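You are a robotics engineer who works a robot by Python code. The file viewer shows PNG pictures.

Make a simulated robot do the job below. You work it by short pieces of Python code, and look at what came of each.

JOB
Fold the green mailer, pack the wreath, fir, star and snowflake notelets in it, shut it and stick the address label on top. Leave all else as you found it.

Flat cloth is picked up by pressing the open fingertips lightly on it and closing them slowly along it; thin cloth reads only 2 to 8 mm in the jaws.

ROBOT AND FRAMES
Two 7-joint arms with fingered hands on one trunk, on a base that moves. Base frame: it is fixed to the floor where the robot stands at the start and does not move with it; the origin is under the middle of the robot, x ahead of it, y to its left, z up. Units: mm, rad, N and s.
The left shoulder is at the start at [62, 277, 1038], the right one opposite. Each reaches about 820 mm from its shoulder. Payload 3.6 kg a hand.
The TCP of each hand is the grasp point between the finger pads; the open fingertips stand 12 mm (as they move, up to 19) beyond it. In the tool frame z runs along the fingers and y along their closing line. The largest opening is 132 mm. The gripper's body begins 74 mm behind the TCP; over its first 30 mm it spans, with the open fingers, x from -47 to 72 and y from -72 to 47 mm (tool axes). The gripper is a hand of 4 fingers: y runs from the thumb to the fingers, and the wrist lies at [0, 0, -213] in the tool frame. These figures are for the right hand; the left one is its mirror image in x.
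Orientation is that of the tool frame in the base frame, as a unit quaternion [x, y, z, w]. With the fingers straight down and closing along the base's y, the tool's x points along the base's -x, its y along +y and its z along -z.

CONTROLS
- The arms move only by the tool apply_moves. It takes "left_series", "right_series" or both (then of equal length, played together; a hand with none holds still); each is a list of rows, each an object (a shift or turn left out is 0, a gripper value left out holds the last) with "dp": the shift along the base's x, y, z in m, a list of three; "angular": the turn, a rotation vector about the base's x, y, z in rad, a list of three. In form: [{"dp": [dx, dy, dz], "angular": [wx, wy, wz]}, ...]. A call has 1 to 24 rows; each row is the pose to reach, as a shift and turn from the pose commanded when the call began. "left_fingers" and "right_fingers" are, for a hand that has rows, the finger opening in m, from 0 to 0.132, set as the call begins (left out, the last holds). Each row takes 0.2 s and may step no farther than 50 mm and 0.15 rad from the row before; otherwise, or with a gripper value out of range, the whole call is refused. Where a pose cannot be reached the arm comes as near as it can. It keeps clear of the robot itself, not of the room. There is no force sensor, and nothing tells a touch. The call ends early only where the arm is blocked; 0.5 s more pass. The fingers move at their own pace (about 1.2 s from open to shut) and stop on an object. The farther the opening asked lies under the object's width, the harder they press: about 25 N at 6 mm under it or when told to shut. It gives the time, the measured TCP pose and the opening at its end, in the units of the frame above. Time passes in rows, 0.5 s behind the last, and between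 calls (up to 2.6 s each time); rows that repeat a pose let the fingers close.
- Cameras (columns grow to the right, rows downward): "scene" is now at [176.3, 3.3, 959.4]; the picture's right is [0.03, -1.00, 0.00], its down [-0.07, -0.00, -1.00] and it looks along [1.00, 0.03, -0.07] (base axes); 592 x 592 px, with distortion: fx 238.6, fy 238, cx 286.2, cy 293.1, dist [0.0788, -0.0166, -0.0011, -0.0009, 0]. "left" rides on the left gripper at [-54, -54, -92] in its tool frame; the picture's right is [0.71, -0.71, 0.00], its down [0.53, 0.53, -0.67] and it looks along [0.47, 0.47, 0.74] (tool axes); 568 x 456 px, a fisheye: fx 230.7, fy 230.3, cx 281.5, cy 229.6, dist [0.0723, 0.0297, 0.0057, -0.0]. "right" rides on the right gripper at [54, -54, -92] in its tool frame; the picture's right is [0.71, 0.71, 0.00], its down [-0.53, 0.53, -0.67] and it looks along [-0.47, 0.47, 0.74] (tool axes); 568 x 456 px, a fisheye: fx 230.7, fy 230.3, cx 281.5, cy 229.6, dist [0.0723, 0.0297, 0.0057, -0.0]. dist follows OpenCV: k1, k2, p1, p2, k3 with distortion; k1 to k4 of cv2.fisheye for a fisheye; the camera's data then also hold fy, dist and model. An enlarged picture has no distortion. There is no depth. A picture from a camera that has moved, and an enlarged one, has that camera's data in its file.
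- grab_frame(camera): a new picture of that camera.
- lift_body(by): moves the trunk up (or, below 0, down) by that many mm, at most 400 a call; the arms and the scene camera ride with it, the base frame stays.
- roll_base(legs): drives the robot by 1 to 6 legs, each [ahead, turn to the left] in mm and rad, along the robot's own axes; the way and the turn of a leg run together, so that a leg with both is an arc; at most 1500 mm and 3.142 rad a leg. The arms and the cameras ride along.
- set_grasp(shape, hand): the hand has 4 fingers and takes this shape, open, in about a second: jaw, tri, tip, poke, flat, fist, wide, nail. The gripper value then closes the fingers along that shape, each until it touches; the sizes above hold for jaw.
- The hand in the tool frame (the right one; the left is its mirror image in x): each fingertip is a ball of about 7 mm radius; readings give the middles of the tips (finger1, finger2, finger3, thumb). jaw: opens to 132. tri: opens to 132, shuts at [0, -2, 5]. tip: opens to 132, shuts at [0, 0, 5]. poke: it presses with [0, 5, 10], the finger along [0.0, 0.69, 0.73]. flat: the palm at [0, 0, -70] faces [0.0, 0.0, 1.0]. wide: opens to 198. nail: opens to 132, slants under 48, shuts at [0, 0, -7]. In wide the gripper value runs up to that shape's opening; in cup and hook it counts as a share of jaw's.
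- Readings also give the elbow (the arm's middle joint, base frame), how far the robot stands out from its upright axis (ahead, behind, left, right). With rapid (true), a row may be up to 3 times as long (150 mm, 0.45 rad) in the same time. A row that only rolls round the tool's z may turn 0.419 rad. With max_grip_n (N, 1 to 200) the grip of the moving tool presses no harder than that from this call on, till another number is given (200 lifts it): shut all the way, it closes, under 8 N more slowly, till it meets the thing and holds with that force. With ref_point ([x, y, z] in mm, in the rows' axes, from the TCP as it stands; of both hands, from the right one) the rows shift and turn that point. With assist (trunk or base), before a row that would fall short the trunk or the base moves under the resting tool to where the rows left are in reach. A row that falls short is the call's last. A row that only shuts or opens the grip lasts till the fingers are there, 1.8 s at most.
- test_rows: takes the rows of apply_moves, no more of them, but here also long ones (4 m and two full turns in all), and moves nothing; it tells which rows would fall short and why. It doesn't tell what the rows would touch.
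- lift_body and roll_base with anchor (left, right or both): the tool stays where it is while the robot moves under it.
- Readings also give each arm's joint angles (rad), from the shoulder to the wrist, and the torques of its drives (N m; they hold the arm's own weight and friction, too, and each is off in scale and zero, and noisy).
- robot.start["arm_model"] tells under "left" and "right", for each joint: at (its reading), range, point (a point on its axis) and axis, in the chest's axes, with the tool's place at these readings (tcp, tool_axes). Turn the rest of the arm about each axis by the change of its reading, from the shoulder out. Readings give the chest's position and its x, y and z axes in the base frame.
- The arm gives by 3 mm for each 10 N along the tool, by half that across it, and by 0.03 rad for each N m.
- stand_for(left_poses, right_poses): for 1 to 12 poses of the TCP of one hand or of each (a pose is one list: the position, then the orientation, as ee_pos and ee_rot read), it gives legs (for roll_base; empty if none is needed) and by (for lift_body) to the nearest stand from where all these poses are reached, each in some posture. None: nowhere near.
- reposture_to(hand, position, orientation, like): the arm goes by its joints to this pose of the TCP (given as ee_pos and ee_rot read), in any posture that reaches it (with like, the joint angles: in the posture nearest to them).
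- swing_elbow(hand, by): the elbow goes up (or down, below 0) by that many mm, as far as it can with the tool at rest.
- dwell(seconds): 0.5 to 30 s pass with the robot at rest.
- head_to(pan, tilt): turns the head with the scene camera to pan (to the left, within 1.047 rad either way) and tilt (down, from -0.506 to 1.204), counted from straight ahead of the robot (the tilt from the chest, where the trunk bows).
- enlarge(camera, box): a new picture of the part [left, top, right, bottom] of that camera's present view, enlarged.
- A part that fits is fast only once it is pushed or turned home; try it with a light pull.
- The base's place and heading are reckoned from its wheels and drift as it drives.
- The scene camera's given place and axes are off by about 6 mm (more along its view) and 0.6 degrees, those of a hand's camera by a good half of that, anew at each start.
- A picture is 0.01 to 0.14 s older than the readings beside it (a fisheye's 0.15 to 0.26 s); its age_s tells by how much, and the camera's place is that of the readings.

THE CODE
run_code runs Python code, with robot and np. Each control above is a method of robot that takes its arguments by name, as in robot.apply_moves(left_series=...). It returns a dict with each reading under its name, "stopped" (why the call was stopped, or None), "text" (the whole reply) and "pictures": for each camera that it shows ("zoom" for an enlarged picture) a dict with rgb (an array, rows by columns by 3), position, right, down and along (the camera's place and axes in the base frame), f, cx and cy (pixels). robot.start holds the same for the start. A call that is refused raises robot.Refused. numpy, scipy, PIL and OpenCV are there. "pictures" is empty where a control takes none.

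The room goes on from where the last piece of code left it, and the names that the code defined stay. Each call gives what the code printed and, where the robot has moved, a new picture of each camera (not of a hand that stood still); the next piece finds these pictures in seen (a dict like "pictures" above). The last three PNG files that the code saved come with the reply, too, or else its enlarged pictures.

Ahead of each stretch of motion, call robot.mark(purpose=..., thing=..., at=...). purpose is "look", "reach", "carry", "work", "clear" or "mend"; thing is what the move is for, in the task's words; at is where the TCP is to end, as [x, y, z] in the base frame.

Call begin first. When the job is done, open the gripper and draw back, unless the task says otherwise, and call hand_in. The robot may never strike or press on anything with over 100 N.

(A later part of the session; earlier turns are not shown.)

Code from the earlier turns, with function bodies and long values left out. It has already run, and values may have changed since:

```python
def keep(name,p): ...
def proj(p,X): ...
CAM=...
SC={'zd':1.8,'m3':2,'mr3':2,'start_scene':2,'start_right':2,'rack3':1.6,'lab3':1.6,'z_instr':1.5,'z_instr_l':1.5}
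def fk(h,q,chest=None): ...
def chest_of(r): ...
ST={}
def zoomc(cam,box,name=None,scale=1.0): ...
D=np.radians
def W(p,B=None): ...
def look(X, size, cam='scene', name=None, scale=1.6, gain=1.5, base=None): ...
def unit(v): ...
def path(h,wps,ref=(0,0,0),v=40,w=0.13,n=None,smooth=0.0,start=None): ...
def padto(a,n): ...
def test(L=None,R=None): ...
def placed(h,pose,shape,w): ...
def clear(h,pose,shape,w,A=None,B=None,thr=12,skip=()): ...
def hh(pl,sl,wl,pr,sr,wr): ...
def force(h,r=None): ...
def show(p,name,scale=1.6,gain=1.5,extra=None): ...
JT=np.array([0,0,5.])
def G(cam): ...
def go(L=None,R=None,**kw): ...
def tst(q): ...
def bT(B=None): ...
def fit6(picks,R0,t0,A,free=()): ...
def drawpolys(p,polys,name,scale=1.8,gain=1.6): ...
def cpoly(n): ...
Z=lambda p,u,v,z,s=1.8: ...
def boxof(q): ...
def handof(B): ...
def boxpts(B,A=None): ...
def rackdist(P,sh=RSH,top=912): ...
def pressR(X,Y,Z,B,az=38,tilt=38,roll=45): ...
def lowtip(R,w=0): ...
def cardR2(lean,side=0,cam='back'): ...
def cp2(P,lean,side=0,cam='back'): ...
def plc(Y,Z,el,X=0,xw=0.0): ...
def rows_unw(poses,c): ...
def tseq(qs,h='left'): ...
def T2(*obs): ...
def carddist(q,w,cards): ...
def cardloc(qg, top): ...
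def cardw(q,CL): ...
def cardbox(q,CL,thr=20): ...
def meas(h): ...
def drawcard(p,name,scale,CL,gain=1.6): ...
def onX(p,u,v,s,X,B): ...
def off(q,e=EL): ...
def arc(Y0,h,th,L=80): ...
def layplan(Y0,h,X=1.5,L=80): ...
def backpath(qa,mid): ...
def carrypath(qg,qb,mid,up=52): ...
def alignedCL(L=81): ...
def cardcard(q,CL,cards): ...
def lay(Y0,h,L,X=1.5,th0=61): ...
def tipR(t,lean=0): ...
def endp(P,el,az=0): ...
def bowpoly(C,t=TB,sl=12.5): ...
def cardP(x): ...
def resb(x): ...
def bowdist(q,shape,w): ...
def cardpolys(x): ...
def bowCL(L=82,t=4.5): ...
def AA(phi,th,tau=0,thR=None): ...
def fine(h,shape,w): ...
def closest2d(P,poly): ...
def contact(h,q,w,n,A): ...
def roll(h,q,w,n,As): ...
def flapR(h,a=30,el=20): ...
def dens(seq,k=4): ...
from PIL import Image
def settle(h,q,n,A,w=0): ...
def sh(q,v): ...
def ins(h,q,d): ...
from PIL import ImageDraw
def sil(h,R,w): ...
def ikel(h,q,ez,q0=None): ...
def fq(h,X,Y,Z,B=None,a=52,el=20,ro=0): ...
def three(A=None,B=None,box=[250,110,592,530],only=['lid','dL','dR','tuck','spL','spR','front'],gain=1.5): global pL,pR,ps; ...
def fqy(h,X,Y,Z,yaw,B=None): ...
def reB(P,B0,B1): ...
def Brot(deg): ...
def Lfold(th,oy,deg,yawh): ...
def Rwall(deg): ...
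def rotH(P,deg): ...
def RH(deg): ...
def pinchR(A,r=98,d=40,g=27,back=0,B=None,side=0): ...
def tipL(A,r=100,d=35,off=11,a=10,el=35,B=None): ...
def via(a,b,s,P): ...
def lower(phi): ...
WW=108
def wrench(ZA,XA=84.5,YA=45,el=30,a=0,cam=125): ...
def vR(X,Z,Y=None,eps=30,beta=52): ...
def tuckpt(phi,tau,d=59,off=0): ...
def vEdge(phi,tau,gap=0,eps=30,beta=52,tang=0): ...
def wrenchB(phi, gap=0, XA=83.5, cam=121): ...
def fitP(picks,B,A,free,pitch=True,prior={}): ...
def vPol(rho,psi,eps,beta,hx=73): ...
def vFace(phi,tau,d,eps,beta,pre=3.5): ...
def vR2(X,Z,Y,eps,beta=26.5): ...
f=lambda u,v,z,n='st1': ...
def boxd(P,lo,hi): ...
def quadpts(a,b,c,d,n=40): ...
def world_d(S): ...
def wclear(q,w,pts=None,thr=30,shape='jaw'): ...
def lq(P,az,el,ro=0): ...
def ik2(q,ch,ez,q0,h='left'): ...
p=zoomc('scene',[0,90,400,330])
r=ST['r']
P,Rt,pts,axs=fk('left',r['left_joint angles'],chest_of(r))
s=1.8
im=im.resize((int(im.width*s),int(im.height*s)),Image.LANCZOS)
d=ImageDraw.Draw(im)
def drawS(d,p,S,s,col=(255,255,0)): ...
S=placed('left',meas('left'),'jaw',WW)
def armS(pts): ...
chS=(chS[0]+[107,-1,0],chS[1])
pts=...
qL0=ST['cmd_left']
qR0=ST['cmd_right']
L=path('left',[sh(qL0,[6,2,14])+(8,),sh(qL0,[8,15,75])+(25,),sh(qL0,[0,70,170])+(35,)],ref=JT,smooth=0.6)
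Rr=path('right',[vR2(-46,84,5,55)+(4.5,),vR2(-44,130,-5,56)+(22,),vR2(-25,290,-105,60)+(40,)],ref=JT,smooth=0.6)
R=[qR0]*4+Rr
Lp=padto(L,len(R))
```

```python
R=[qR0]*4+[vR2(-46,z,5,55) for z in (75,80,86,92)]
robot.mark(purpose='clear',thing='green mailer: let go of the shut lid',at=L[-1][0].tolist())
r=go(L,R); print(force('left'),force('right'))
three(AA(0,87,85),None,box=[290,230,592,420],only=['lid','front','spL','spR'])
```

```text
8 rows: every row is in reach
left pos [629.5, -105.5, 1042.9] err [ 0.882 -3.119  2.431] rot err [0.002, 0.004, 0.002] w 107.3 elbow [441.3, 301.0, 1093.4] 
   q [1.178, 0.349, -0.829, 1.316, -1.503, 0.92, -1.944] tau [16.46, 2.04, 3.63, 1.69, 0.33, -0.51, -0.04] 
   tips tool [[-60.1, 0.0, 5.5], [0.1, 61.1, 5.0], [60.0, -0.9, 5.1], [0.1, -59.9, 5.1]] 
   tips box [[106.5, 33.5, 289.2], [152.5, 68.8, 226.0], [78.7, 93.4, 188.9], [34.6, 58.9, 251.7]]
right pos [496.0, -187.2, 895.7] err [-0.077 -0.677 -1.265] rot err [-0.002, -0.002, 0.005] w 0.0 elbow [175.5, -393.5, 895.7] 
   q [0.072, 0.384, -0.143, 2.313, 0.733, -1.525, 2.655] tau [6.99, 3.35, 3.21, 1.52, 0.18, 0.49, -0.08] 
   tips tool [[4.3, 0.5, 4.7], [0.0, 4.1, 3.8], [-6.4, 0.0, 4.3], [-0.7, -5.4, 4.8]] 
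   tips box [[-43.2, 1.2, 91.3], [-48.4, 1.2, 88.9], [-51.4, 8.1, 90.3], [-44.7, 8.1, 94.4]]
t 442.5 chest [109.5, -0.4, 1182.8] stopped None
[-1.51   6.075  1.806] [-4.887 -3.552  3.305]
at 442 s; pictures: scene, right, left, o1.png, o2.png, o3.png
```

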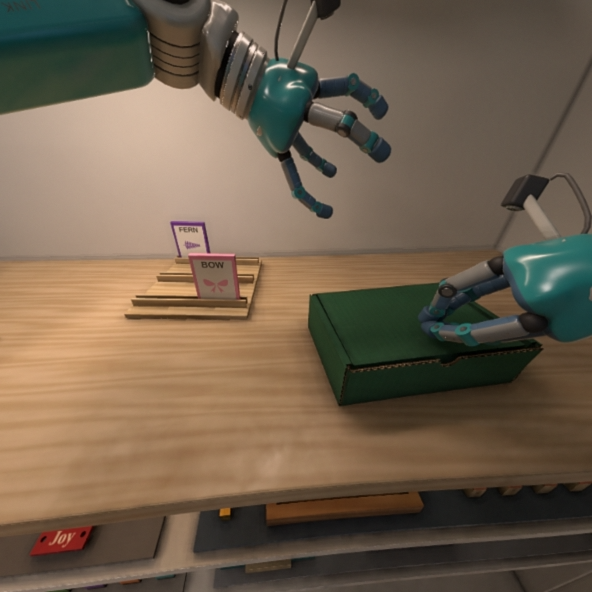

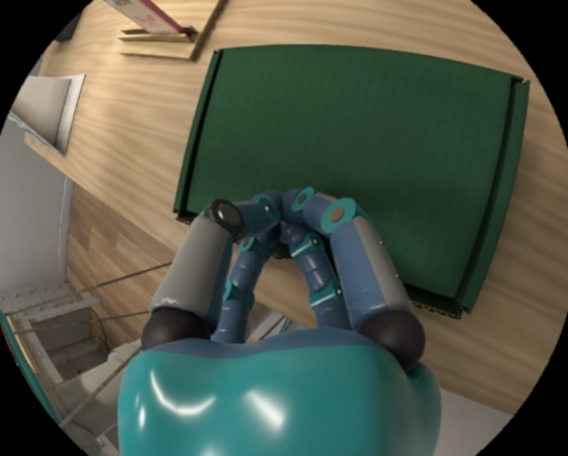

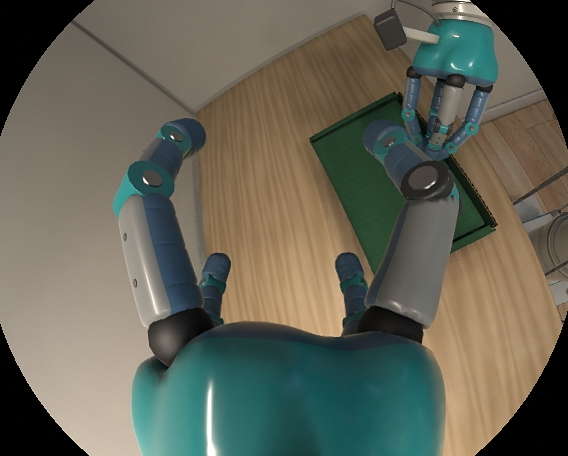

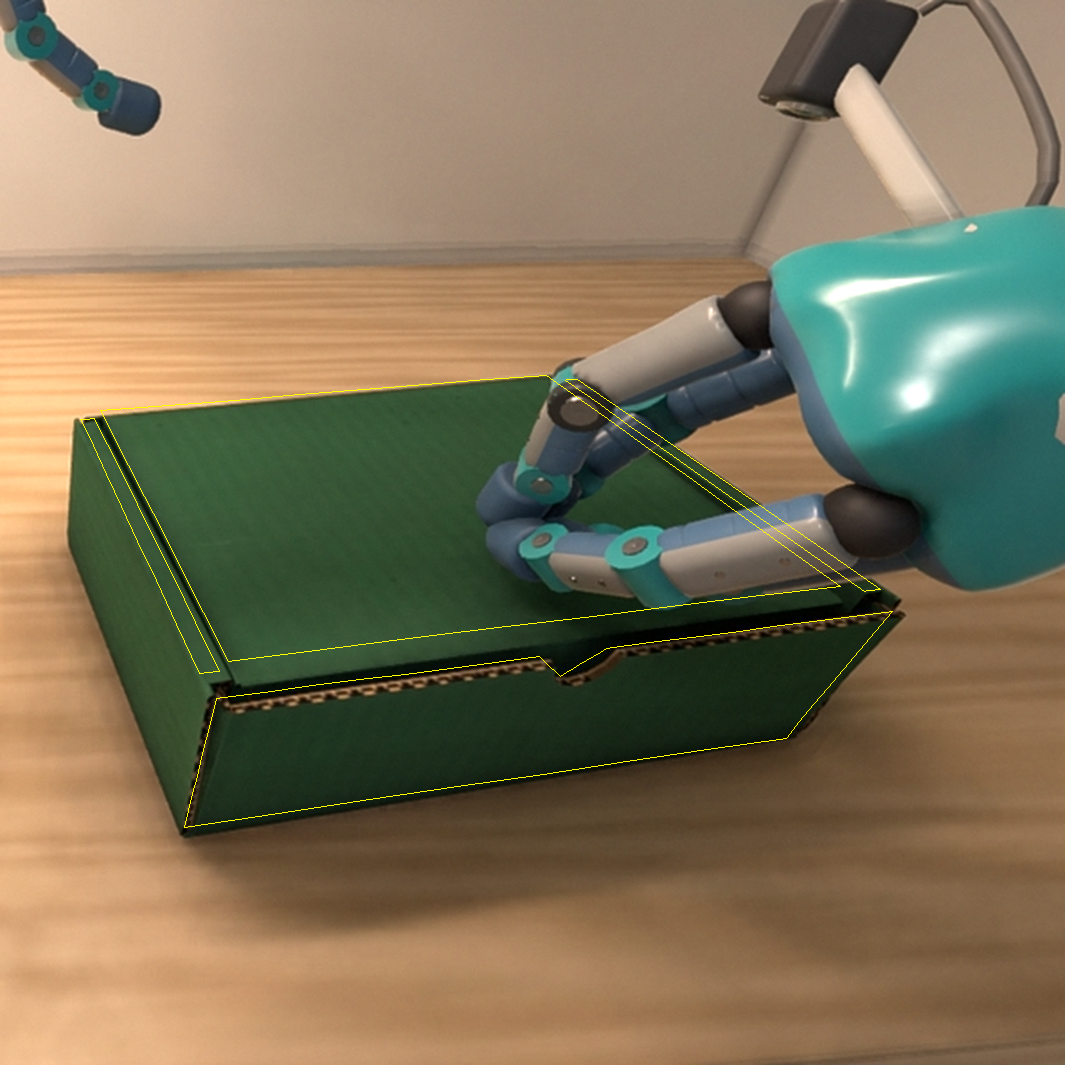

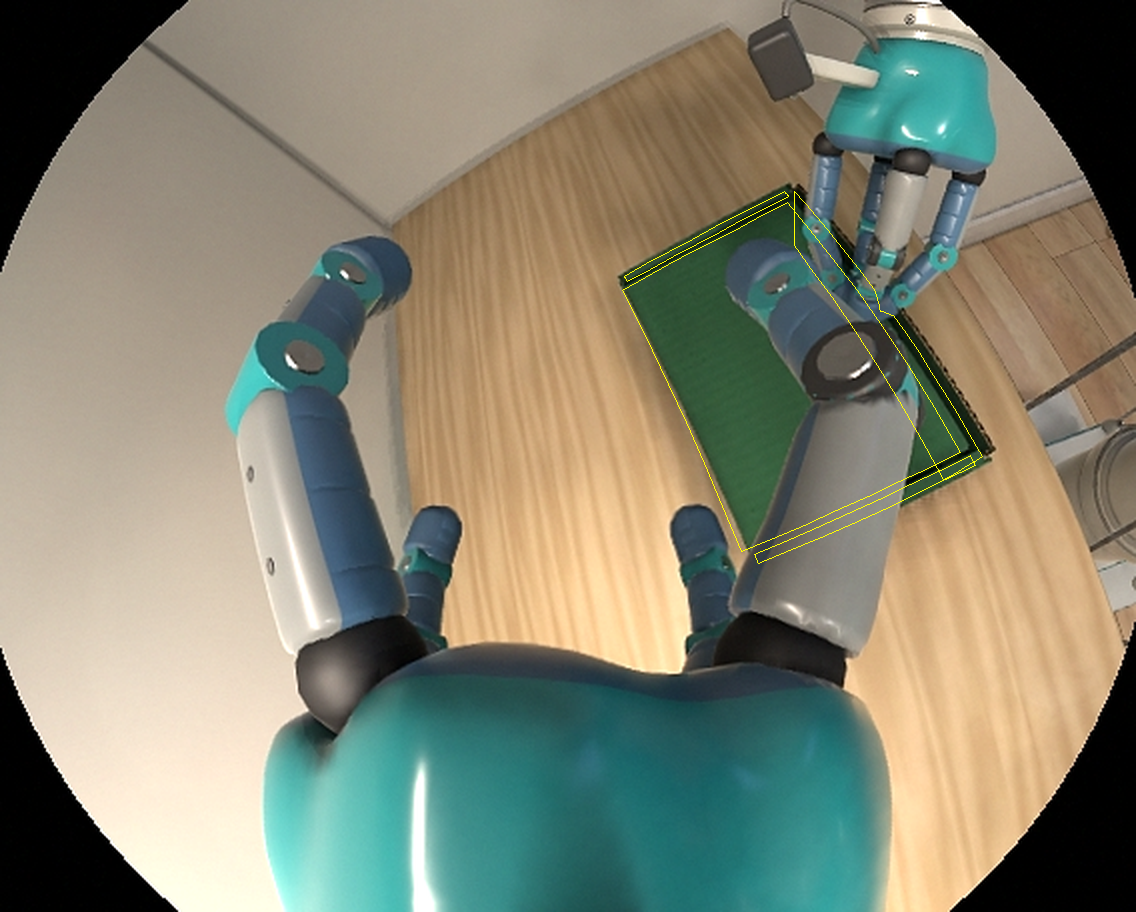

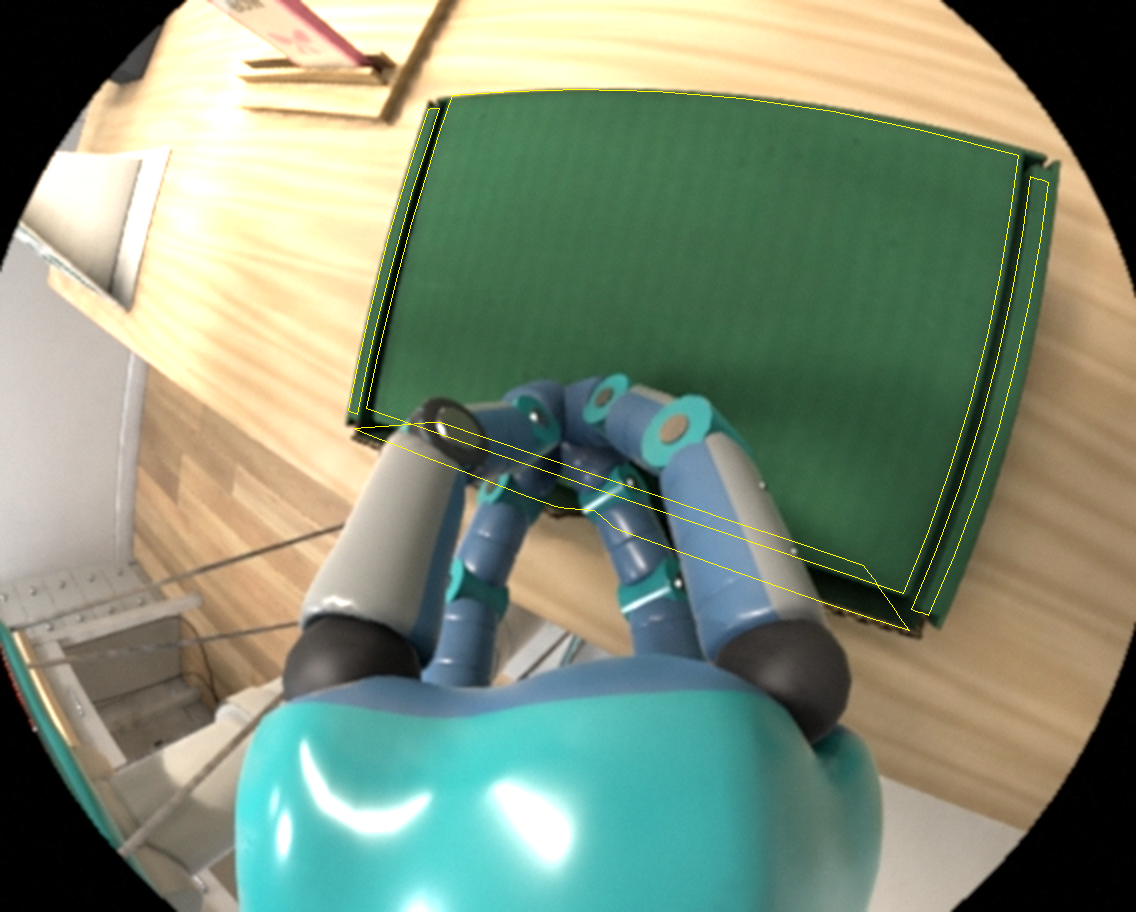

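```python
ch=chest_of(ST['r']); DZ=ch[0][2]-1023
P1=lq((688,505,900+DZ),70,15)
x1,pts1,e=ik2(P1,ch,930+DZ,[1.4,0,1.7,1.4,1.5,0.3,-0.4]); print(x1.round(2),pts1[3].round(),e,wclear(P1,24,pts1,thr=70))
P1low=lq((688,505,900),70,15); x2,pts2,e=ik2(P1low,chS,930,x1); print(x2.round(2),pts2[3].round(),wclear(P1low,24,pts2,thr=70))
qa=np.array(ST['r']['left_joint angles'])
for s in np.linspace(0,1,11):
    x=qa+s*(x1-qa); P,Rt,pts,axs=fk('left',x,ch); print(round(s,1),P.round(),Rt[:,2].round(2),'elbow',pts[3].round(),'wrist',pts[5].round(),wclear((P,Rt),24,pts,thr=80))
```

```text
[ 1.51 -0.4   1.75  1.51  0.86  0.46  0.22] [ 403.  112. 1125.] 0.32043351210552373 {'card:body': 49.7}
[ 1.68 -0.4   1.88  1.61  0.78  0.36  0.25] [419.  97. 982.] {'gus:f2': 65.2, 'table:f2': 69.8}
0.0 [ 628. -104. 1045.] [ 0.06 -0.86 -0.5 ] elbow [ 441.  303. 1091.] wrist [ 615.   80. 1152.] {}
0.1 [ 608. -127. 1207.] [-0.03 -0.99 -0.1 ] elbow [ 445.  282. 1101.] wrist [ 615.   85. 1228.] {}
0.2 [ 586.  -93. 1360.] [-0.12 -0.94  0.32] elbow [ 448.  262. 1110.] wrist [ 612.  107. 1291.] {}
0.3 [ 570.   -8. 1481.] [-0.18 -0.71  0.68] elbow [ 448.  243. 1117.] wrist [ 609.  143. 1336.] {}
0.4 [ 566.  111. 1555.] [-0.2  -0.35  0.91] elbow [ 447.  225. 1123.] wrist [ 609.  187. 1360.] {}
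0.5 [ 576.  243. 1572.] [-0.17  0.05  0.98] elbow [ 445.  207. 1128.] wrist [ 612.  232. 1363.] {}
0.6 [ 600.  365. 1534.] [-0.08  0.44  0.9 ] elbow [ 440.  189. 1130.] wrist [ 617.  272. 1344.] {}
0.7 [ 631.  460. 1450.] [0.03 0.74 0.68] elbow [ 434.  170. 1131.] wrist [ 623.  303. 1306.] {}
0.8 [ 661.  515. 1332.] [0.16 0.91 0.38] elbow [ 426.  151. 1130.] wrist [ 628.  320. 1252.] {}
0.9 [ 682.  527. 1198.] [0.26 0.96 0.05] elbow [ 416.  132. 1128.] wrist [ 626.  322. 1187.] {}
1.0 [ 687.  501. 1061.] [ 0.33  0.91 -0.26] elbow [ 403.  112. 1125.] wrist [ 617.  307. 1116.] {'card:body': 50.1}
at 442 s; pictures: none, as the robot has not moved
```

```python
for ez in (900,940,980):
    q=lq((682,653,873.5),70,15,90); x,pts,e=ik2(q,chS,ez,[1.4,0,1.7,1.4,-1.6,-0.3,-1.9]); print(x.round(2),pts[3].round(),round(e,1),wclear(q,0,pts,thr=45))
T1=(708,560,895)
P1=lq(np.array(T1)+[0,0,DZ],70,15,90); P1low=lq(T1,70,15,90)
for ez in (900,930):
    x1,pts1,e=ik2(P1,ch,ez+DZ,[1.4,0,1.7,1.4,-1.6,-0.3,-1.9]); print(x1.round(2),pts1[3].round(),round(e,1),wclear(P1,24,pts1,thr=70))
    x2,pts2,e=ik2(P1low,chS,ez,x1); print(' low',x2.round(2),pts2[3].round(),wclear(P1low,24,pts2,thr=70))
x1,pts1,e=ik2(P1,ch,910+DZ,[1.4,0,1.7,1.4,-1.6,-0.3,-1.9])
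for s in np.linspace(0,1,11):
    x=qa+s*(x1-qa); P,Rt,pts,axs=fk('left',x,ch); print(round(s,1),P.round(),Rt[:,2].round(2),'elbow',pts[3].round(),'wrist',pts[5].round(),wclear((P,Rt),24,pts,thr=80))
```

```text
[ 1.27 -0.07  1.49  1.44  1.67  0.45 -1.94] [444. 220. 900.] 0.0 {'card:arm': 35.0, 'gus:body': 16.3, 'blk:th': 6.1, 'bar:th': -0.2}
[ 1.43 -0.06  1.74  1.44  1.5   0.28 -1.95] [458. 209. 940.] 0.0 {'card:arm': 34.0, 'gus:body': 16.3, 'blk:th': 6.1, 'bar:th': -0.2}
[ 1.58 -0.02  1.97  1.44  1.15  0.12 -1.76] [468. 208. 980.] 0.0 {'card:arm': 30.7, 'gus:body': 16.3, 'blk:th': 6.1, 'bar:th': -0.2}
[ 1.19 -0.21  1.27  1.36  1.38  0.68 -1.59] [ 413.  185. 1060.] 0.0 {'card:arm': 46.5}
 low [ 1.29 -0.24  1.33  1.47  1.42  0.62 -1.68] [428. 168. 900.] {'table:arm': 48.0, 'blk:f3': 52.9, 'bar:f3': 60.1, 'rack:arm': 63.6}
[ 1.33 -0.24  1.5   1.36  1.18  0.55 -1.52] [ 421.  170. 1090.] 0.0 {'card:body': 49.2}
 low [ 1.42 -0.26  1.55  1.47  1.24  0.49 -1.62] [436. 154. 930.] {'table:f3': 64.8, 'blk:f3': 52.9, 'bar:f3': 60.1}
0.0 [ 628. -104. 1045.] [ 0.06 -0.86 -0.5 ] elbow [ 441.  303. 1091.] wrist [ 615.   80. 1152.] {}
0.1 [ 609. -121. 1177.] [-0.05 -0.99 -0.13] elbow [ 443.  289. 1093.] wrist [ 620.   90. 1205.] {}
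0.2 [ 596.  -92. 1307.] [-0.13 -0.95  0.27] elbow [ 443.  276. 1094.] wrist [ 625.  111. 1249.] {}
0.3 [ 592.  -17. 1416.] [-0.17 -0.75  0.64] elbow [ 443.  263. 1095.] wrist [ 629.  143. 1281.] {}
0.4 [ 599.   91. 1489.] [-0.17 -0.42  0.89] elbow [ 442.  252. 1094.] wrist [ 634.  181. 1299.] {}
0.5 [ 615.  217. 1514.] [-0.11 -0.02  0.99] elbow [ 440.  240. 1093.] wrist [ 639.  222. 1302.] {}
0.6 [ 638.  342. 1487.] [-0.03  0.37  0.93] elbow [ 438.  229. 1090.] wrist [ 644.  263. 1290.] {}
0.7 [ 663.  448. 1416.] [0.07 0.69 0.72] elbow [ 434.  217. 1086.] wrist [ 648.  301. 1263.] {}
0.8 [ 686.  521. 1310.] [0.17 0.89 0.41] elbow [ 429.  205. 1081.] wrist [ 648.  331. 1222.] {}
0.9 [ 701.  557. 1185.] [0.26 0.96 0.07] elbow [ 423.  192. 1076.] wrist [ 645.  352. 1171.] {}
1.0 [ 706.  555. 1056.] [ 0.33  0.91 -0.26] elbow [ 416.  179. 1070.] wrist [ 636.  362. 1111.] {'card:arm': 48.2}
at 442 s; pictures: none, as the robot has not moved
```

```python
def flip(x):
    y=x.copy(); y[4]+=-np.pi*np.sign(y[4]); y[5]*=-1; y[6]+=-np.pi*np.sign(y[6]); return y
Pp=W([50,28,100])
for ro in (0,90):
    g=lq((682,653,873.5),70,15,ro); x,pts,e=ik2(g,chS,920,[1.4,0,1.7,1.4,1.5,0.3,-0.4-D(ro)]); print('grasp',ro,x.round(2),flip(x).round(2))
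    q=lq(Pp,70+180+6.5,20,ro)
    for c,ez in ((chS,900),(chS,1000),(ch,1000),(ch,1100)):
        for q0 in ([1.1,0.2,-0.8,1.0,1.6,-0.9,0.5],[1.1,-0.2,1.0,1.0,0,-0.9,0.5]):
            x,pts,e=ik2(q,c,ez,q0); print('   place',ro,round(c[0][2]),x.round(2),pts[3].round(),round(e,1),wclear(q,0,pts,thr=40))
z=meas('left')[1][:,2]; cam=meas('left')[1]@unit([-1,-1,0]); up=unit(np.array([0,0,1.])-z*z[2]); print('roll now',np.degrees(np.arctan2(cam@np.cross(z,up),cam@up)))
```

```text
grasp 0 [ 1.36 -0.07  1.62  1.44  1.59  0.36 -0.39] [ 1.36 -0.07  1.62  1.44 -1.55 -0.36  2.76]
   place 0 1023 [ 1.19  0.18 -0.64  1.2   1.79 -1.12  1.38] [449. 253. 900.] 0.0 {'bow:arm': 16.0}
   place 0 1023 [ 1.09 -0.4   0.31  1.19  0.86 -1.74  1.23] [379. 118. 868.] 0.1 {'table:arm': 16.1, 'bow:arm': 17.0}
   place 0 1023 [ 1.51  0.42 -1.29  1.21  2.61 -0.76  1.06] [ 478.  289. 1000.] 0.0 {'bow:body': 18.2}
   place 0 1023 [ 1.09 -0.4   0.31  1.19  0.86 -1.74  1.23] [380. 118. 869.] 0.3 {'table:arm': 16.7, 'bow:arm': 17.0}
   place 0 1183 [ 0.96 -0.22 -0.03  0.66  1.22 -1.37  0.82] [ 379.  170. 1015.] 0.1 {'bow:body': 18.2}
   place 0 1183 [ 0.96 -0.22 -0.03  0.66  1.22 -1.37  0.82] [ 379.  170. 1015.] 0.1 {'bow:body': 18.2}
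   place 0 1183 [ 1.27  0.12 -1.47  0.67  2.86 -0.93  0.57] [ 434.  223. 1084.] 0.0 {'bow:body': 18.2}
   place 0 1183 [ 1.02 -0.4   0.6   0.65  0.65 -1.53  0.69] [ 368.  132. 1028.] 0.4 {'bow:body': 18.2}
grasp 90 [ 1.36 -0.07  1.62  1.44  1.59  0.36 -1.96] [ 1.36 -0.07  1.62  1.44 -1.55 -0.36  1.18]
   place 90 1023 [ 1.19  0.18 -0.64  1.2   1.79 -1.12 -0.19] [449. 253. 900.] 0.0 {'bow:arm': 16.0}
   place 90 1023 [ 1.09 -0.4   0.31  1.19  0.86 -1.74 -0.34] [379. 118. 868.] 0.1 {'table:arm': 16.1, 'bow:arm': 17.0}
   place 90 1023 [ 1.51  0.42 -1.29  1.21  2.61 -0.76 -0.51] [ 478.  289. 1000.] 0.0 {'bow:body': 18.2}
   place 90 1023 [ 1.09 -0.4   0.31  1.19  0.86 -1.74 -0.34] [380. 118. 869.] 0.3 {'table:arm': 16.7, 'bow:arm': 17.0}
   place 90 1183 [ 0.96 -0.22 -0.03  0.66  1.22 -1.37 -0.75] [ 379.  170. 1015.] 0.1 {'bow:body': 18.2}
   place 90 1183 [ 0.96 -0.22 -0.03  0.66  1.22 -1.37 -0.75] [ 379.  170. 1015.] 0.1 {'bow:body': 18.2}
   place 90 1183 [ 1.27  0.12 -1.47  0.67  2.86 -0.93 -1.  ] [ 434.  223. 1084.] 0.0 {'bow:body': 18.2}
   place 90 1183 [ 1.02 -0.4   0.6   0.65  0.65 -1.53 -0.88] [ 368.  132. 1028.] 0.4 {'bow:body': 18.2}
roll now 30.770320927441457
at 442 s; pictures: none, as the robot has not moved
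```

```python
T1=(708,560,895)
P1=lq(np.array(T1)+[0,0,DZ],70,15,0); P1low=lq(T1,70,15,0)
x1,pts1,e=ik2(P1,ch,905+DZ,[1.4,0,1.7,1.4,1.5,0.3,-0.4]); print(x1.round(2),pts1[3].round(),e)
def simj(xa,xb,c,n=7,w=24,verbose=True):
    Pa=fk('left',xa,c)[0]; Pb=fk('left',xb,c)[0]; dev=0; zmin=1e9; mc=1e9
    for s in np.linspace(0,1,n):
        P,Rt,pts,axs=fk('left',xa+s*(xb-xa),c); u=unit(Pb-Pa); dev=max(dev,np.linalg.norm((P-Pa)-u*((P-Pa)@u))); zmin=min(zmin,P[2]); cl=wclear((P,Rt),w,pts,thr=90); mc=min([mc]+list(cl.values()))
        if verbose: print(round(s,2),P.round(),Rt[:,2].round(2),'elbow',pts[3].round(),'wrist',pts[5].round(),cl)
    return round(dev),round(min(Pa[2],Pb[2])-zmin),mc
for T,az,el in (((730,200,1040),0,35),((720,220,1060),10,40),((700,200,1020),0,45)):
    for ro in (0,-60,-120,-180):
        q=lq(T,az,el,ro)
        xm,pm,e=ik2(q,ch,1000,[1.0,0,0.2,1.4,0,-1.0,0.5])
        print(T,az,el,ro,xm.round(2),pm[3].round(),round(e,1),simj(qa,xm,ch,9,verbose=False),simj(xm,x1,ch,9,verbose=False))
```

```text
[ 1.22 -0.22  1.31  1.36  1.35  0.65 -0.01] [ 415.  182. 1065.] 2.2737367544323206e-13
(730, 200, 1040) 0 35 0 [ 0.8  -0.4   0.4   1.81 -0.4  -1.4   2.11] [334. 142. 984.] 0.0 (325, 0, 1000000000.0) (190, 0, 47.4)
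(730, 200, 1040) 0 35 -60 [ 0.83 -0.4   0.49  1.81 -0.32 -1.43  3.  ] [340. 142. 990.] 17.1 (338, 0, 1000000000.0) (188, 0, 47.4)
(730, 200, 1040) 0 35 -120 [ 0.79  0.41 -0.37  1.8   0.18 -1.51 -1.21] [ 378.  363. 1000.] 0.0 (220, 0, 74.4) (334, 0, 47.4)
(730, 200, 1040) 0 35 -180 [ 0.79  0.41 -0.37  1.81  0.18 -1.51 -0.16] [ 378.  363. 1000.] 0.0 (220, 0, 74.4) (334, 0, 47.4)
(720, 220, 1060) 10 40 0 [ 0.88 -0.37  0.38  1.79 -0.57 -1.55  2.26] [ 352.  144. 1000.] 0.0 (334, 0, 1000000000.0) (201, 0, 47.4)
(720, 220, 1060) 10 40 -60 [ 0.98 -0.4   0.6   1.8  -0.5  -1.57  3.  ] [ 363.  135. 1020.] 31.9 (367, 0, 1000000000.0) (194, 0, 47.4)
(720, 220, 1060) 10 40 -120 [ 0.83  0.26 -0.22  1.78  0.01 -1.74 -1.27] [ 389.  318. 1000.] 0.0 (248, 0, 1000000000.0) (303, 0, 47.4)
(720, 220, 1060) 10 40 -180 [ 0.83  0.26 -0.22  1.78  0.01 -1.74 -0.22] [ 389.  318. 1000.] 0.0 (248, 0, 1000000000.0) (303, 0, 47.4)
(700, 200, 1020) 0 45 0 [ 0.81 -0.4   0.39  1.83 -0.44 -1.61  2.11] [335. 141. 985.] 0.0 (336, 0, 1000000000.0) (209, 0, 47.4)
(700, 200, 1020) 0 45 -60 [ 0.85 -0.4   0.49  1.84 -0.4  -1.64  3.  ] [342. 141. 993.] 18.3 (352, 0, 1000000000.0) (207, 0, 47.4)
(700, 200, 1020) 0 45 -120 [ 0.79  0.4  -0.35  1.83  0.28 -1.69 -1.22] [ 379.  360. 1000.] 0.0 (237, 0, 76.9) (345, 0, 47.4)
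(700, 200, 1020) 0 45 -180 [ 0.79  0.4  -0.35  1.83  0.28 -1.69 -0.17] [ 379.  360. 1000.] 0.0 (237, 0, 76.9) (345, 0, 47.4)
at 442 s; pictures: none, as the robot has not moved
```

```python
from scipy.optimize import minimize
def pathP(xa,xb,c,n=7): return [fk('left',xa+s*(xb-xa),c) for s in np.linspace(0,1,n)]
def cost(xm):
    F=pathP(qa,xm,ch)+pathP(xm,x1,ch)[1:]; P=np.array([f[0] for f in F]); El=np.array([f[2][3] for f in F])
    c=np.linalg.norm(np.diff(P,axis=0),axis=1).sum()+0.5*np.linalg.norm(np.diff(El,axis=0),axis=1).sum()
    c+=3*np.maximum(0,P[:,0]-770).sum()+3*np.maximum(0,1020-P[:,2]).sum()+40*(np.abs(xm-qa).max()+np.abs(xm-x1).max())+1e3*np.maximum(0,-0.3-xm[1])
    return c
best=None
for q6 in (0.1,-0.5):
    s=minimize(cost,[0.8,0,0.2,1.4,0,q6,-1.0],method='Nelder-Mead',options=dict(maxiter=1500,xatol=1e-2,fatol=0.5)); print(s.x.round(2),s.fun)
    if best is None or s.fun<best.fun: best=s
xm=best.x; print(simj(qa,xm,ch)); print(simj(xm,x1,ch))
```

```text
[ 0.47  0.01  0.14  1.36 -0.01  0.28 -0.45] 1321.5303193306027
[ 1.04 -0.05  0.04 -0.03  0.04  2.04 -0.96] 968.9935459765684
0.0 [ 628. -104. 1045.] [ 0.06 -0.86 -0.5 ] elbow [ 441.  303. 1091.] wrist [ 615.   80. 1152.] {}
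0.17 [ 634.  -89. 1055.] [-0.12 -0.92 -0.38] elbow [ 439.  288. 1082.] wrist [ 658.  107. 1135.] {}
0.33 [ 635.  -68. 1079.] [-0.25 -0.96 -0.1 ] elbow [ 435.  272. 1073.] wrist [ 689.  137. 1100.] {}
0.5 [ 642.  -33. 1106.] [-0.29 -0.92  0.27] elbow [ 430.  257. 1064.] wrist [ 703.  162. 1048.] {}
0.67 [ 655.   21. 1118.] [-0.2  -0.74  0.64] elbow [ 424.  243. 1055.] wrist [697. 179. 982.] {'bow:body': 42.1}
0.83 [ 663.   87. 1101.] [-0.03 -0.44  0.9 ] elbow [ 418.  229. 1046.] wrist [669. 182. 911.] {'table:body': 62.5, 'bow:body': 0.7, 'rack:body': 27.5}
1.0 [ 651.  151. 1052.] [ 0.15 -0.08  0.98] elbow [ 410.  215. 1038.] wrist [619. 169. 843.] {'table:body': -5.4, 'bow:body': -4.9, 'rack:body': -38.1}
(71, 0, -38.1)
0.0 [ 651.  151. 1052.] [ 0.15 -0.08  0.98] elbow [ 410.  215. 1038.] wrist [619. 169. 843.] {'table:body': -5.4, 'bow:body': -4.9, 'rack:body': -38.1}
0.17 [ 703.  213. 1107.] [0.2  0.32 0.93] elbow [ 413.  210. 1045.] wrist [661. 146. 910.] {'table:body': 61.7, 'bow:body': -35.3, 'rack:body': 26.7, 'fern:cam': 80.2}
0.33 [ 735.  296. 1131.] [0.21 0.68 0.71] elbow [ 415.  205. 1051.] wrist [691. 153. 980.] {'bow:body': 28.3, 'wall:cam': 80.9}
0.5 [ 749.  378. 1124.] [0.21 0.9  0.38] elbow [ 416.  200. 1056.] wrist [ 705.  186. 1043.] {'wall:cam': 70.7}
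0.67 [ 750.  447. 1101.] [0.23 0.97 0.06] elbow [ 416.  195. 1060.] wrist [ 701.  240. 1088.] {'wall:cam': 84.2}
0.83 [ 738.  503. 1075.] [ 0.28  0.95 -0.17] elbow [ 416.  189. 1063.] wrist [ 678.  302. 1110.] {}
1.0 [ 706.  555. 1056.] [ 0.33  0.91 -0.26] elbow [ 415.  182. 1065.] wrist [ 636.  362. 1111.] {'card:arm': 47.4}
(100, 0, -38.1)
at 442 s; pictures: none, as the robot has not moved
```

```python
for xm in ([0.6,0.0,0.2,1.45,0,0.2,-0.95],[0.55,0.05,0.2,1.6,0,0.1,-0.95]):
    xm=np.array(xm); print(simj(qa,xm,ch)); print(simj(xm,x1,ch))
```

```text
0.0 [ 628. -104. 1045.] [ 0.06 -0.86 -0.5 ] elbow [ 441.  303. 1091.] wrist [ 615.   80. 1152.] {}
0.17 [ 619. -118. 1123.] [ 0.02 -0.99 -0.13] elbow [ 429.  297. 1062.] wrist [ 616.   94. 1150.] {}
0.33 [ 637.  -88. 1197.] [ 0.09 -0.96  0.26] elbow [ 415.  292. 1034.] wrist [ 618.  117. 1142.] {}
0.5 [ 675.  -21. 1246.] [ 0.25 -0.79  0.56] elbow [ 397.  286. 1007.] wrist [ 621.  148. 1127.] {}
0.67 [ 719.   73. 1256.] [ 0.46 -0.53  0.71] elbow [377. 280. 981.] wrist [ 621.  186. 1104.] {}
0.83 [ 756.  179. 1224.] [ 0.66 -0.23  0.72] elbow [353. 274. 958.] wrist [ 616.  229. 1072.] {}
1.0 [ 773.  282. 1156.] [0.81 0.04 0.59] elbow [328. 267. 937.] wrist [ 601.  274. 1031.] {'card:arm': 86.1}
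(170, 0, 86.1)
0.0 [ 773.  282. 1156.] [0.81 0.04 0.59] elbow [328. 267. 937.] wrist [ 601.  274. 1031.] {'card:arm': 86.1}
0.17 [ 765.  357. 1204.] [0.7  0.26 0.66] elbow [350. 255. 956.] wrist [ 615.  302. 1063.] {'card:body': 67.2}
0.33 [ 747.  432. 1225.] [0.58 0.5  0.64] elbow [369. 242. 977.] wrist [ 623.  326. 1088.] {'card:arm': 50.4}
0.5 [ 727.  497. 1216.] [0.47 0.71 0.52] elbow [385. 228. 998.] wrist [ 628.  346. 1104.] {'card:arm': 41.6}
0.67 [ 711.  545. 1179.] [0.38 0.87 0.31] elbow [ 398.  213. 1020.] wrist [ 631.  359. 1113.] {'card:arm': 39.3}
0.83 [ 703.  566. 1123.] [0.33 0.94 0.04] elbow [ 408.  198. 1043.] wrist [ 633.  365. 1115.] {'card:arm': 41.5}
1.0 [ 706.  555. 1056.] [ 0.33  0.91 -0.26] elbow [ 415.  182. 1065.] wrist [ 636.  362. 1111.] {'card:arm': 47.4}
(130, 0, 39.3)
0.0 [ 628. -104. 1045.] [ 0.06 -0.86 -0.5 ] elbow [ 441.  303. 1091.] wrist [ 615.   80. 1152.] {}
0.17 [ 616. -116. 1127.] [ 0.02 -0.99 -0.11] elbow [ 428.  301. 1060.] wrist [ 612.   96. 1150.] {}
0.33 [ 632.  -82. 1204.] [ 0.1  -0.96  0.28] elbow [ 412.  298. 1030.] wrist [ 611.  121. 1145.] {}
0.5 [ 667.   -8. 1256.] [ 0.27 -0.77  0.57] elbow [ 393.  296. 1002.] wrist [ 610.  156. 1133.] {}
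0.67 [ 707.   92. 1268.] [ 0.47 -0.5   0.72] elbow [371. 293. 975.] wrist [ 607.  199. 1114.] {}
0.83 [ 738.  203. 1240.] [ 0.66 -0.21  0.72] elbow [345. 290. 951.] wrist [ 597.  248. 1087.] {}
1.0 [ 748.  309. 1180.] [0.8  0.05 0.6 ] elbow [317. 286. 929.] wrist [ 578.  299. 1053.] {'card:body': 58.5}
(171, 0, 58.5)
0.0 [ 748.  309. 1180.] [0.8  0.05 0.6 ] elbow [317. 286. 929.] wrist [ 578.  299. 1053.] {'card:body': 58.5}
0.17 [ 740.  380. 1226.] [0.69 0.25 0.68] elbow [342. 270. 949.] wrist [ 594.  327. 1081.] {'card:body': 37.3}
0.33 [ 724.  451. 1245.] [0.56 0.48 0.67] elbow [364. 254. 970.] wrist [ 604.  350. 1102.] {'card:arm': 26.9}
0.5 [ 707.  515. 1233.] [0.44 0.7  0.56] elbow [383. 237. 993.] wrist [ 612.  366. 1114.] {'card:arm': 22.8}
0.67 [ 695.  559. 1192.] [0.36 0.87 0.35] elbow [ 397.  220. 1016.] wrist [ 620.  375. 1118.] {'card:arm': 25.9}
0.83 [ 695.  575. 1129.] [0.32 0.95 0.06] elbow [ 408.  201. 1041.] wrist [ 627.  374. 1117.] {'card:arm': 33.9}
1.0 [ 706.  555. 1056.] [ 0.33  0.91 -0.26] elbow [ 415.  182. 1065.] wrist [ 636.  362. 1111.] {'card:arm': 47.4}
(141, 0, 22.8)
at 442 s; pictures: none, as the robot has not moved
```

```python
T1=(712,548,895)
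P1=lq(np.array(T1)+[0,0,DZ],70,15,0); x1,pts1,e=ik2(P1,ch,905+DZ,[1.4,0,1.7,1.4,1.5,0.3,-0.4])
xm=np.array([0.62,-0.12,0.2,1.33,0,0.15,-0.95]); print(x1.round(2),simj(qa,xm,ch,13,verbose=False),simj(xm,x1,ch,13,verbose=False))
R=path('right',[vR2(-44,130,-5,56)+(25,),vR2(-25,290,-105,60)+(42,)],ref=JT,smooth=0.6)
robot.mark(purpose='clear',thing='green mailer: draw the right hand back from the shut lid',at=R[-1][0].tolist())
r=go([ST['cmd_left']]*len(R),R,lf=24)
qa=np.array(ST['r']['left_joint angles']); ch=chest_of(ST['r']); print(simj(qa,xm,ch,7))
```

```text
[ 1.22 -0.23  1.29  1.35  1.32  0.68  0.03] (179, 0, 77.8) (118, 0, 57.4)
7 rows: every row is in reach
left pos [629.8, -105.7, 1042.5] err [ 1.182 -3.319  2.031] rot err [-0.001, 0.003, 0.001] w 27.7 elbow [441.8, 301.3, 1092.2] 
   q [1.176, 0.346, -0.829, 1.312, -1.501, 0.92, -1.95] tau [16.02, 2.08, 3.31, 1.84, 0.24, -0.57, 0.02] 
   tips tool [[-15.0, 0.2, 3.5], [-0.4, 15.3, 3.9], [14.8, 0.2, 4.1], [-0.3, -19.4, 3.5]] 
   tips box [[96.9, 57.5, 252.0], [108.3, 65.5, 236.3], [90.2, 71.7, 226.7], [74.5, 63.2, 243.8]]
right pos [531.3, -294.4, 1094.7] err [ 1.538 -1.011 -0.475] rot err [-0.002, 0.001, 0.002] w 0.0 elbow [290.4, -518.3, 1047.3] 
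   q [0.541, 0.93, 0.138, 2.154, 1.48, -1.74, 2.951] tau [10.6, 8.83, 5.59, -0.5, 0.0, 0.46, -0.12] 
   tips tool [[4.3, 0.5, 4.7], [0.0, 4.1, 3.8], [-6.4, 0.0, 4.3], [-0.7, -5.4, 4.8]] 
   tips box [[-20.6, -109.3, 289.8], [-26.0, -109.3, 287.9], [-28.8, -102.5, 289.5], [-21.8, -102.4, 293.0]]
t 444.3 chest [109.6, -0.2, 1183.2] stopped None
0.0 [ 628. -104. 1044.] [ 0.06 -0.86 -0.5 ] elbow [ 441.  303. 1091.] wrist [ 615.   80. 1151.] {}
0.17 [ 620. -125. 1121.] [ 0.02 -0.99 -0.12] elbow [ 429.  291. 1061.] wrist [ 617.   87. 1146.] {}
0.33 [ 642. -101. 1193.] [ 0.1  -0.96  0.27] elbow [ 414.  279. 1033.] wrist [ 620.  103. 1135.] {}
0.5 [ 685.  -40. 1235.] [ 0.29 -0.78  0.56] elbow [ 396.  267. 1006.] wrist [ 624.  126. 1116.] {}
0.67 [ 737.   46. 1233.] [ 0.52 -0.51  0.68] elbow [375. 255. 982.] wrist [ 625.  155. 1088.] {}
0.83 [ 779.  139. 1183.] [ 0.74 -0.23  0.63] elbow [352. 242. 960.] wrist [ 621.  187. 1049.] {}
1.0 [ 800.  223. 1095.] [0.9  0.01 0.44] elbow [325. 230. 941.] wrist [ 608.  220. 1001.] {'bow:body': 83.2, 'fern:cam': 78.8, 'wall:f1': 77.7}
(179, 0, 77.7)
at 444 s; pictures: scene, right, left
```

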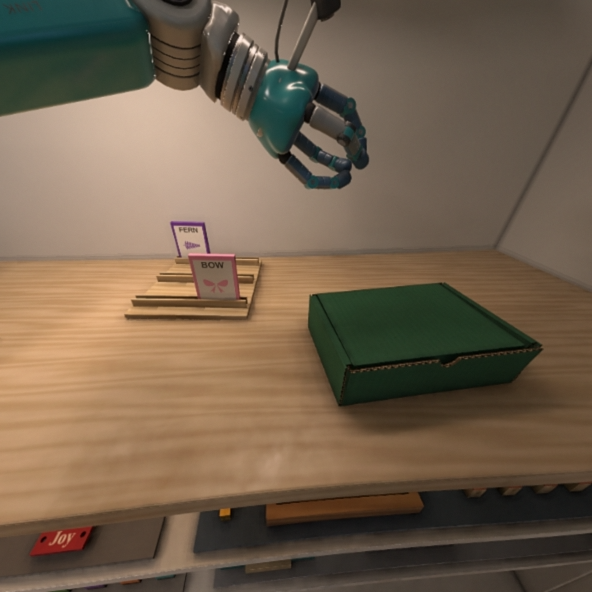

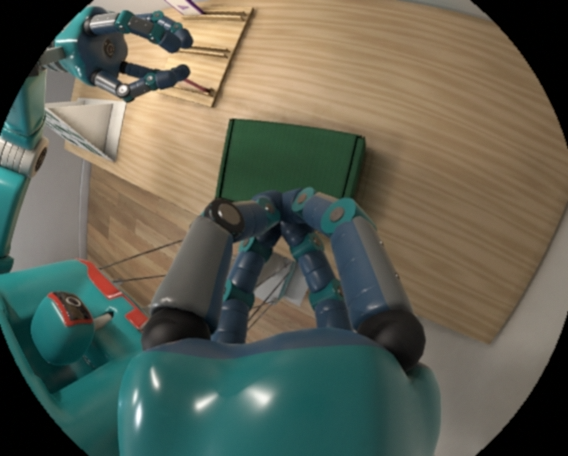

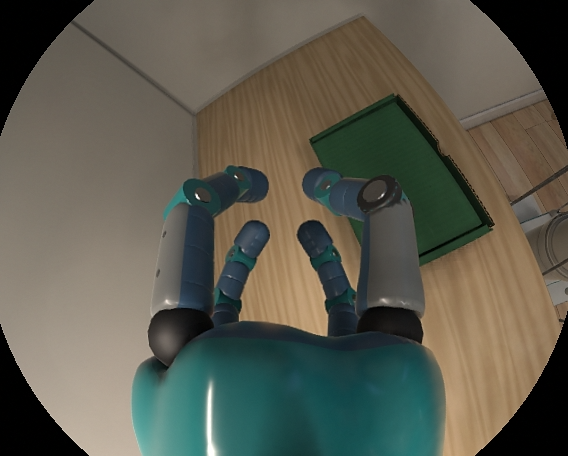

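```python
p=look(W([0,0,50]),260,'scene','boxs',1.6,1.6); pbR=look(W([0,0,65]),200,'right','boxr',1.6,1.4); pbL=look(W([0,0,65]),230,'left','boxl',1.6,1.4)
robot.mark(purpose='look',thing='address label on its dispenser and the card stand in front of it',at=ST['cmd_left'][0].tolist())
r=robot.head_to(pan=0.85,tilt=0.42); ST['r']=r
p=G('scene'); keep('sc_l',robot.grab_frame(camera='scene')['pictures']['scene']); CAM['sc_l']='scene'; SC['sc_l']=1.8
show(p,'v0',1.8,1.6,extra=np.array([(412,398,803),(562,404,1064),(548,828,1061),(586,487,803),(703.5,620,873),(808,620,873),(808,620,800),(703.5,620,800),(599,402,803)]))
p=look([450,500,870],130,'scene','cardz',1.6,1.6)
```

```text
at 446 s; pictures: scene, left, boxl.png, v0.png, cardz.png
```

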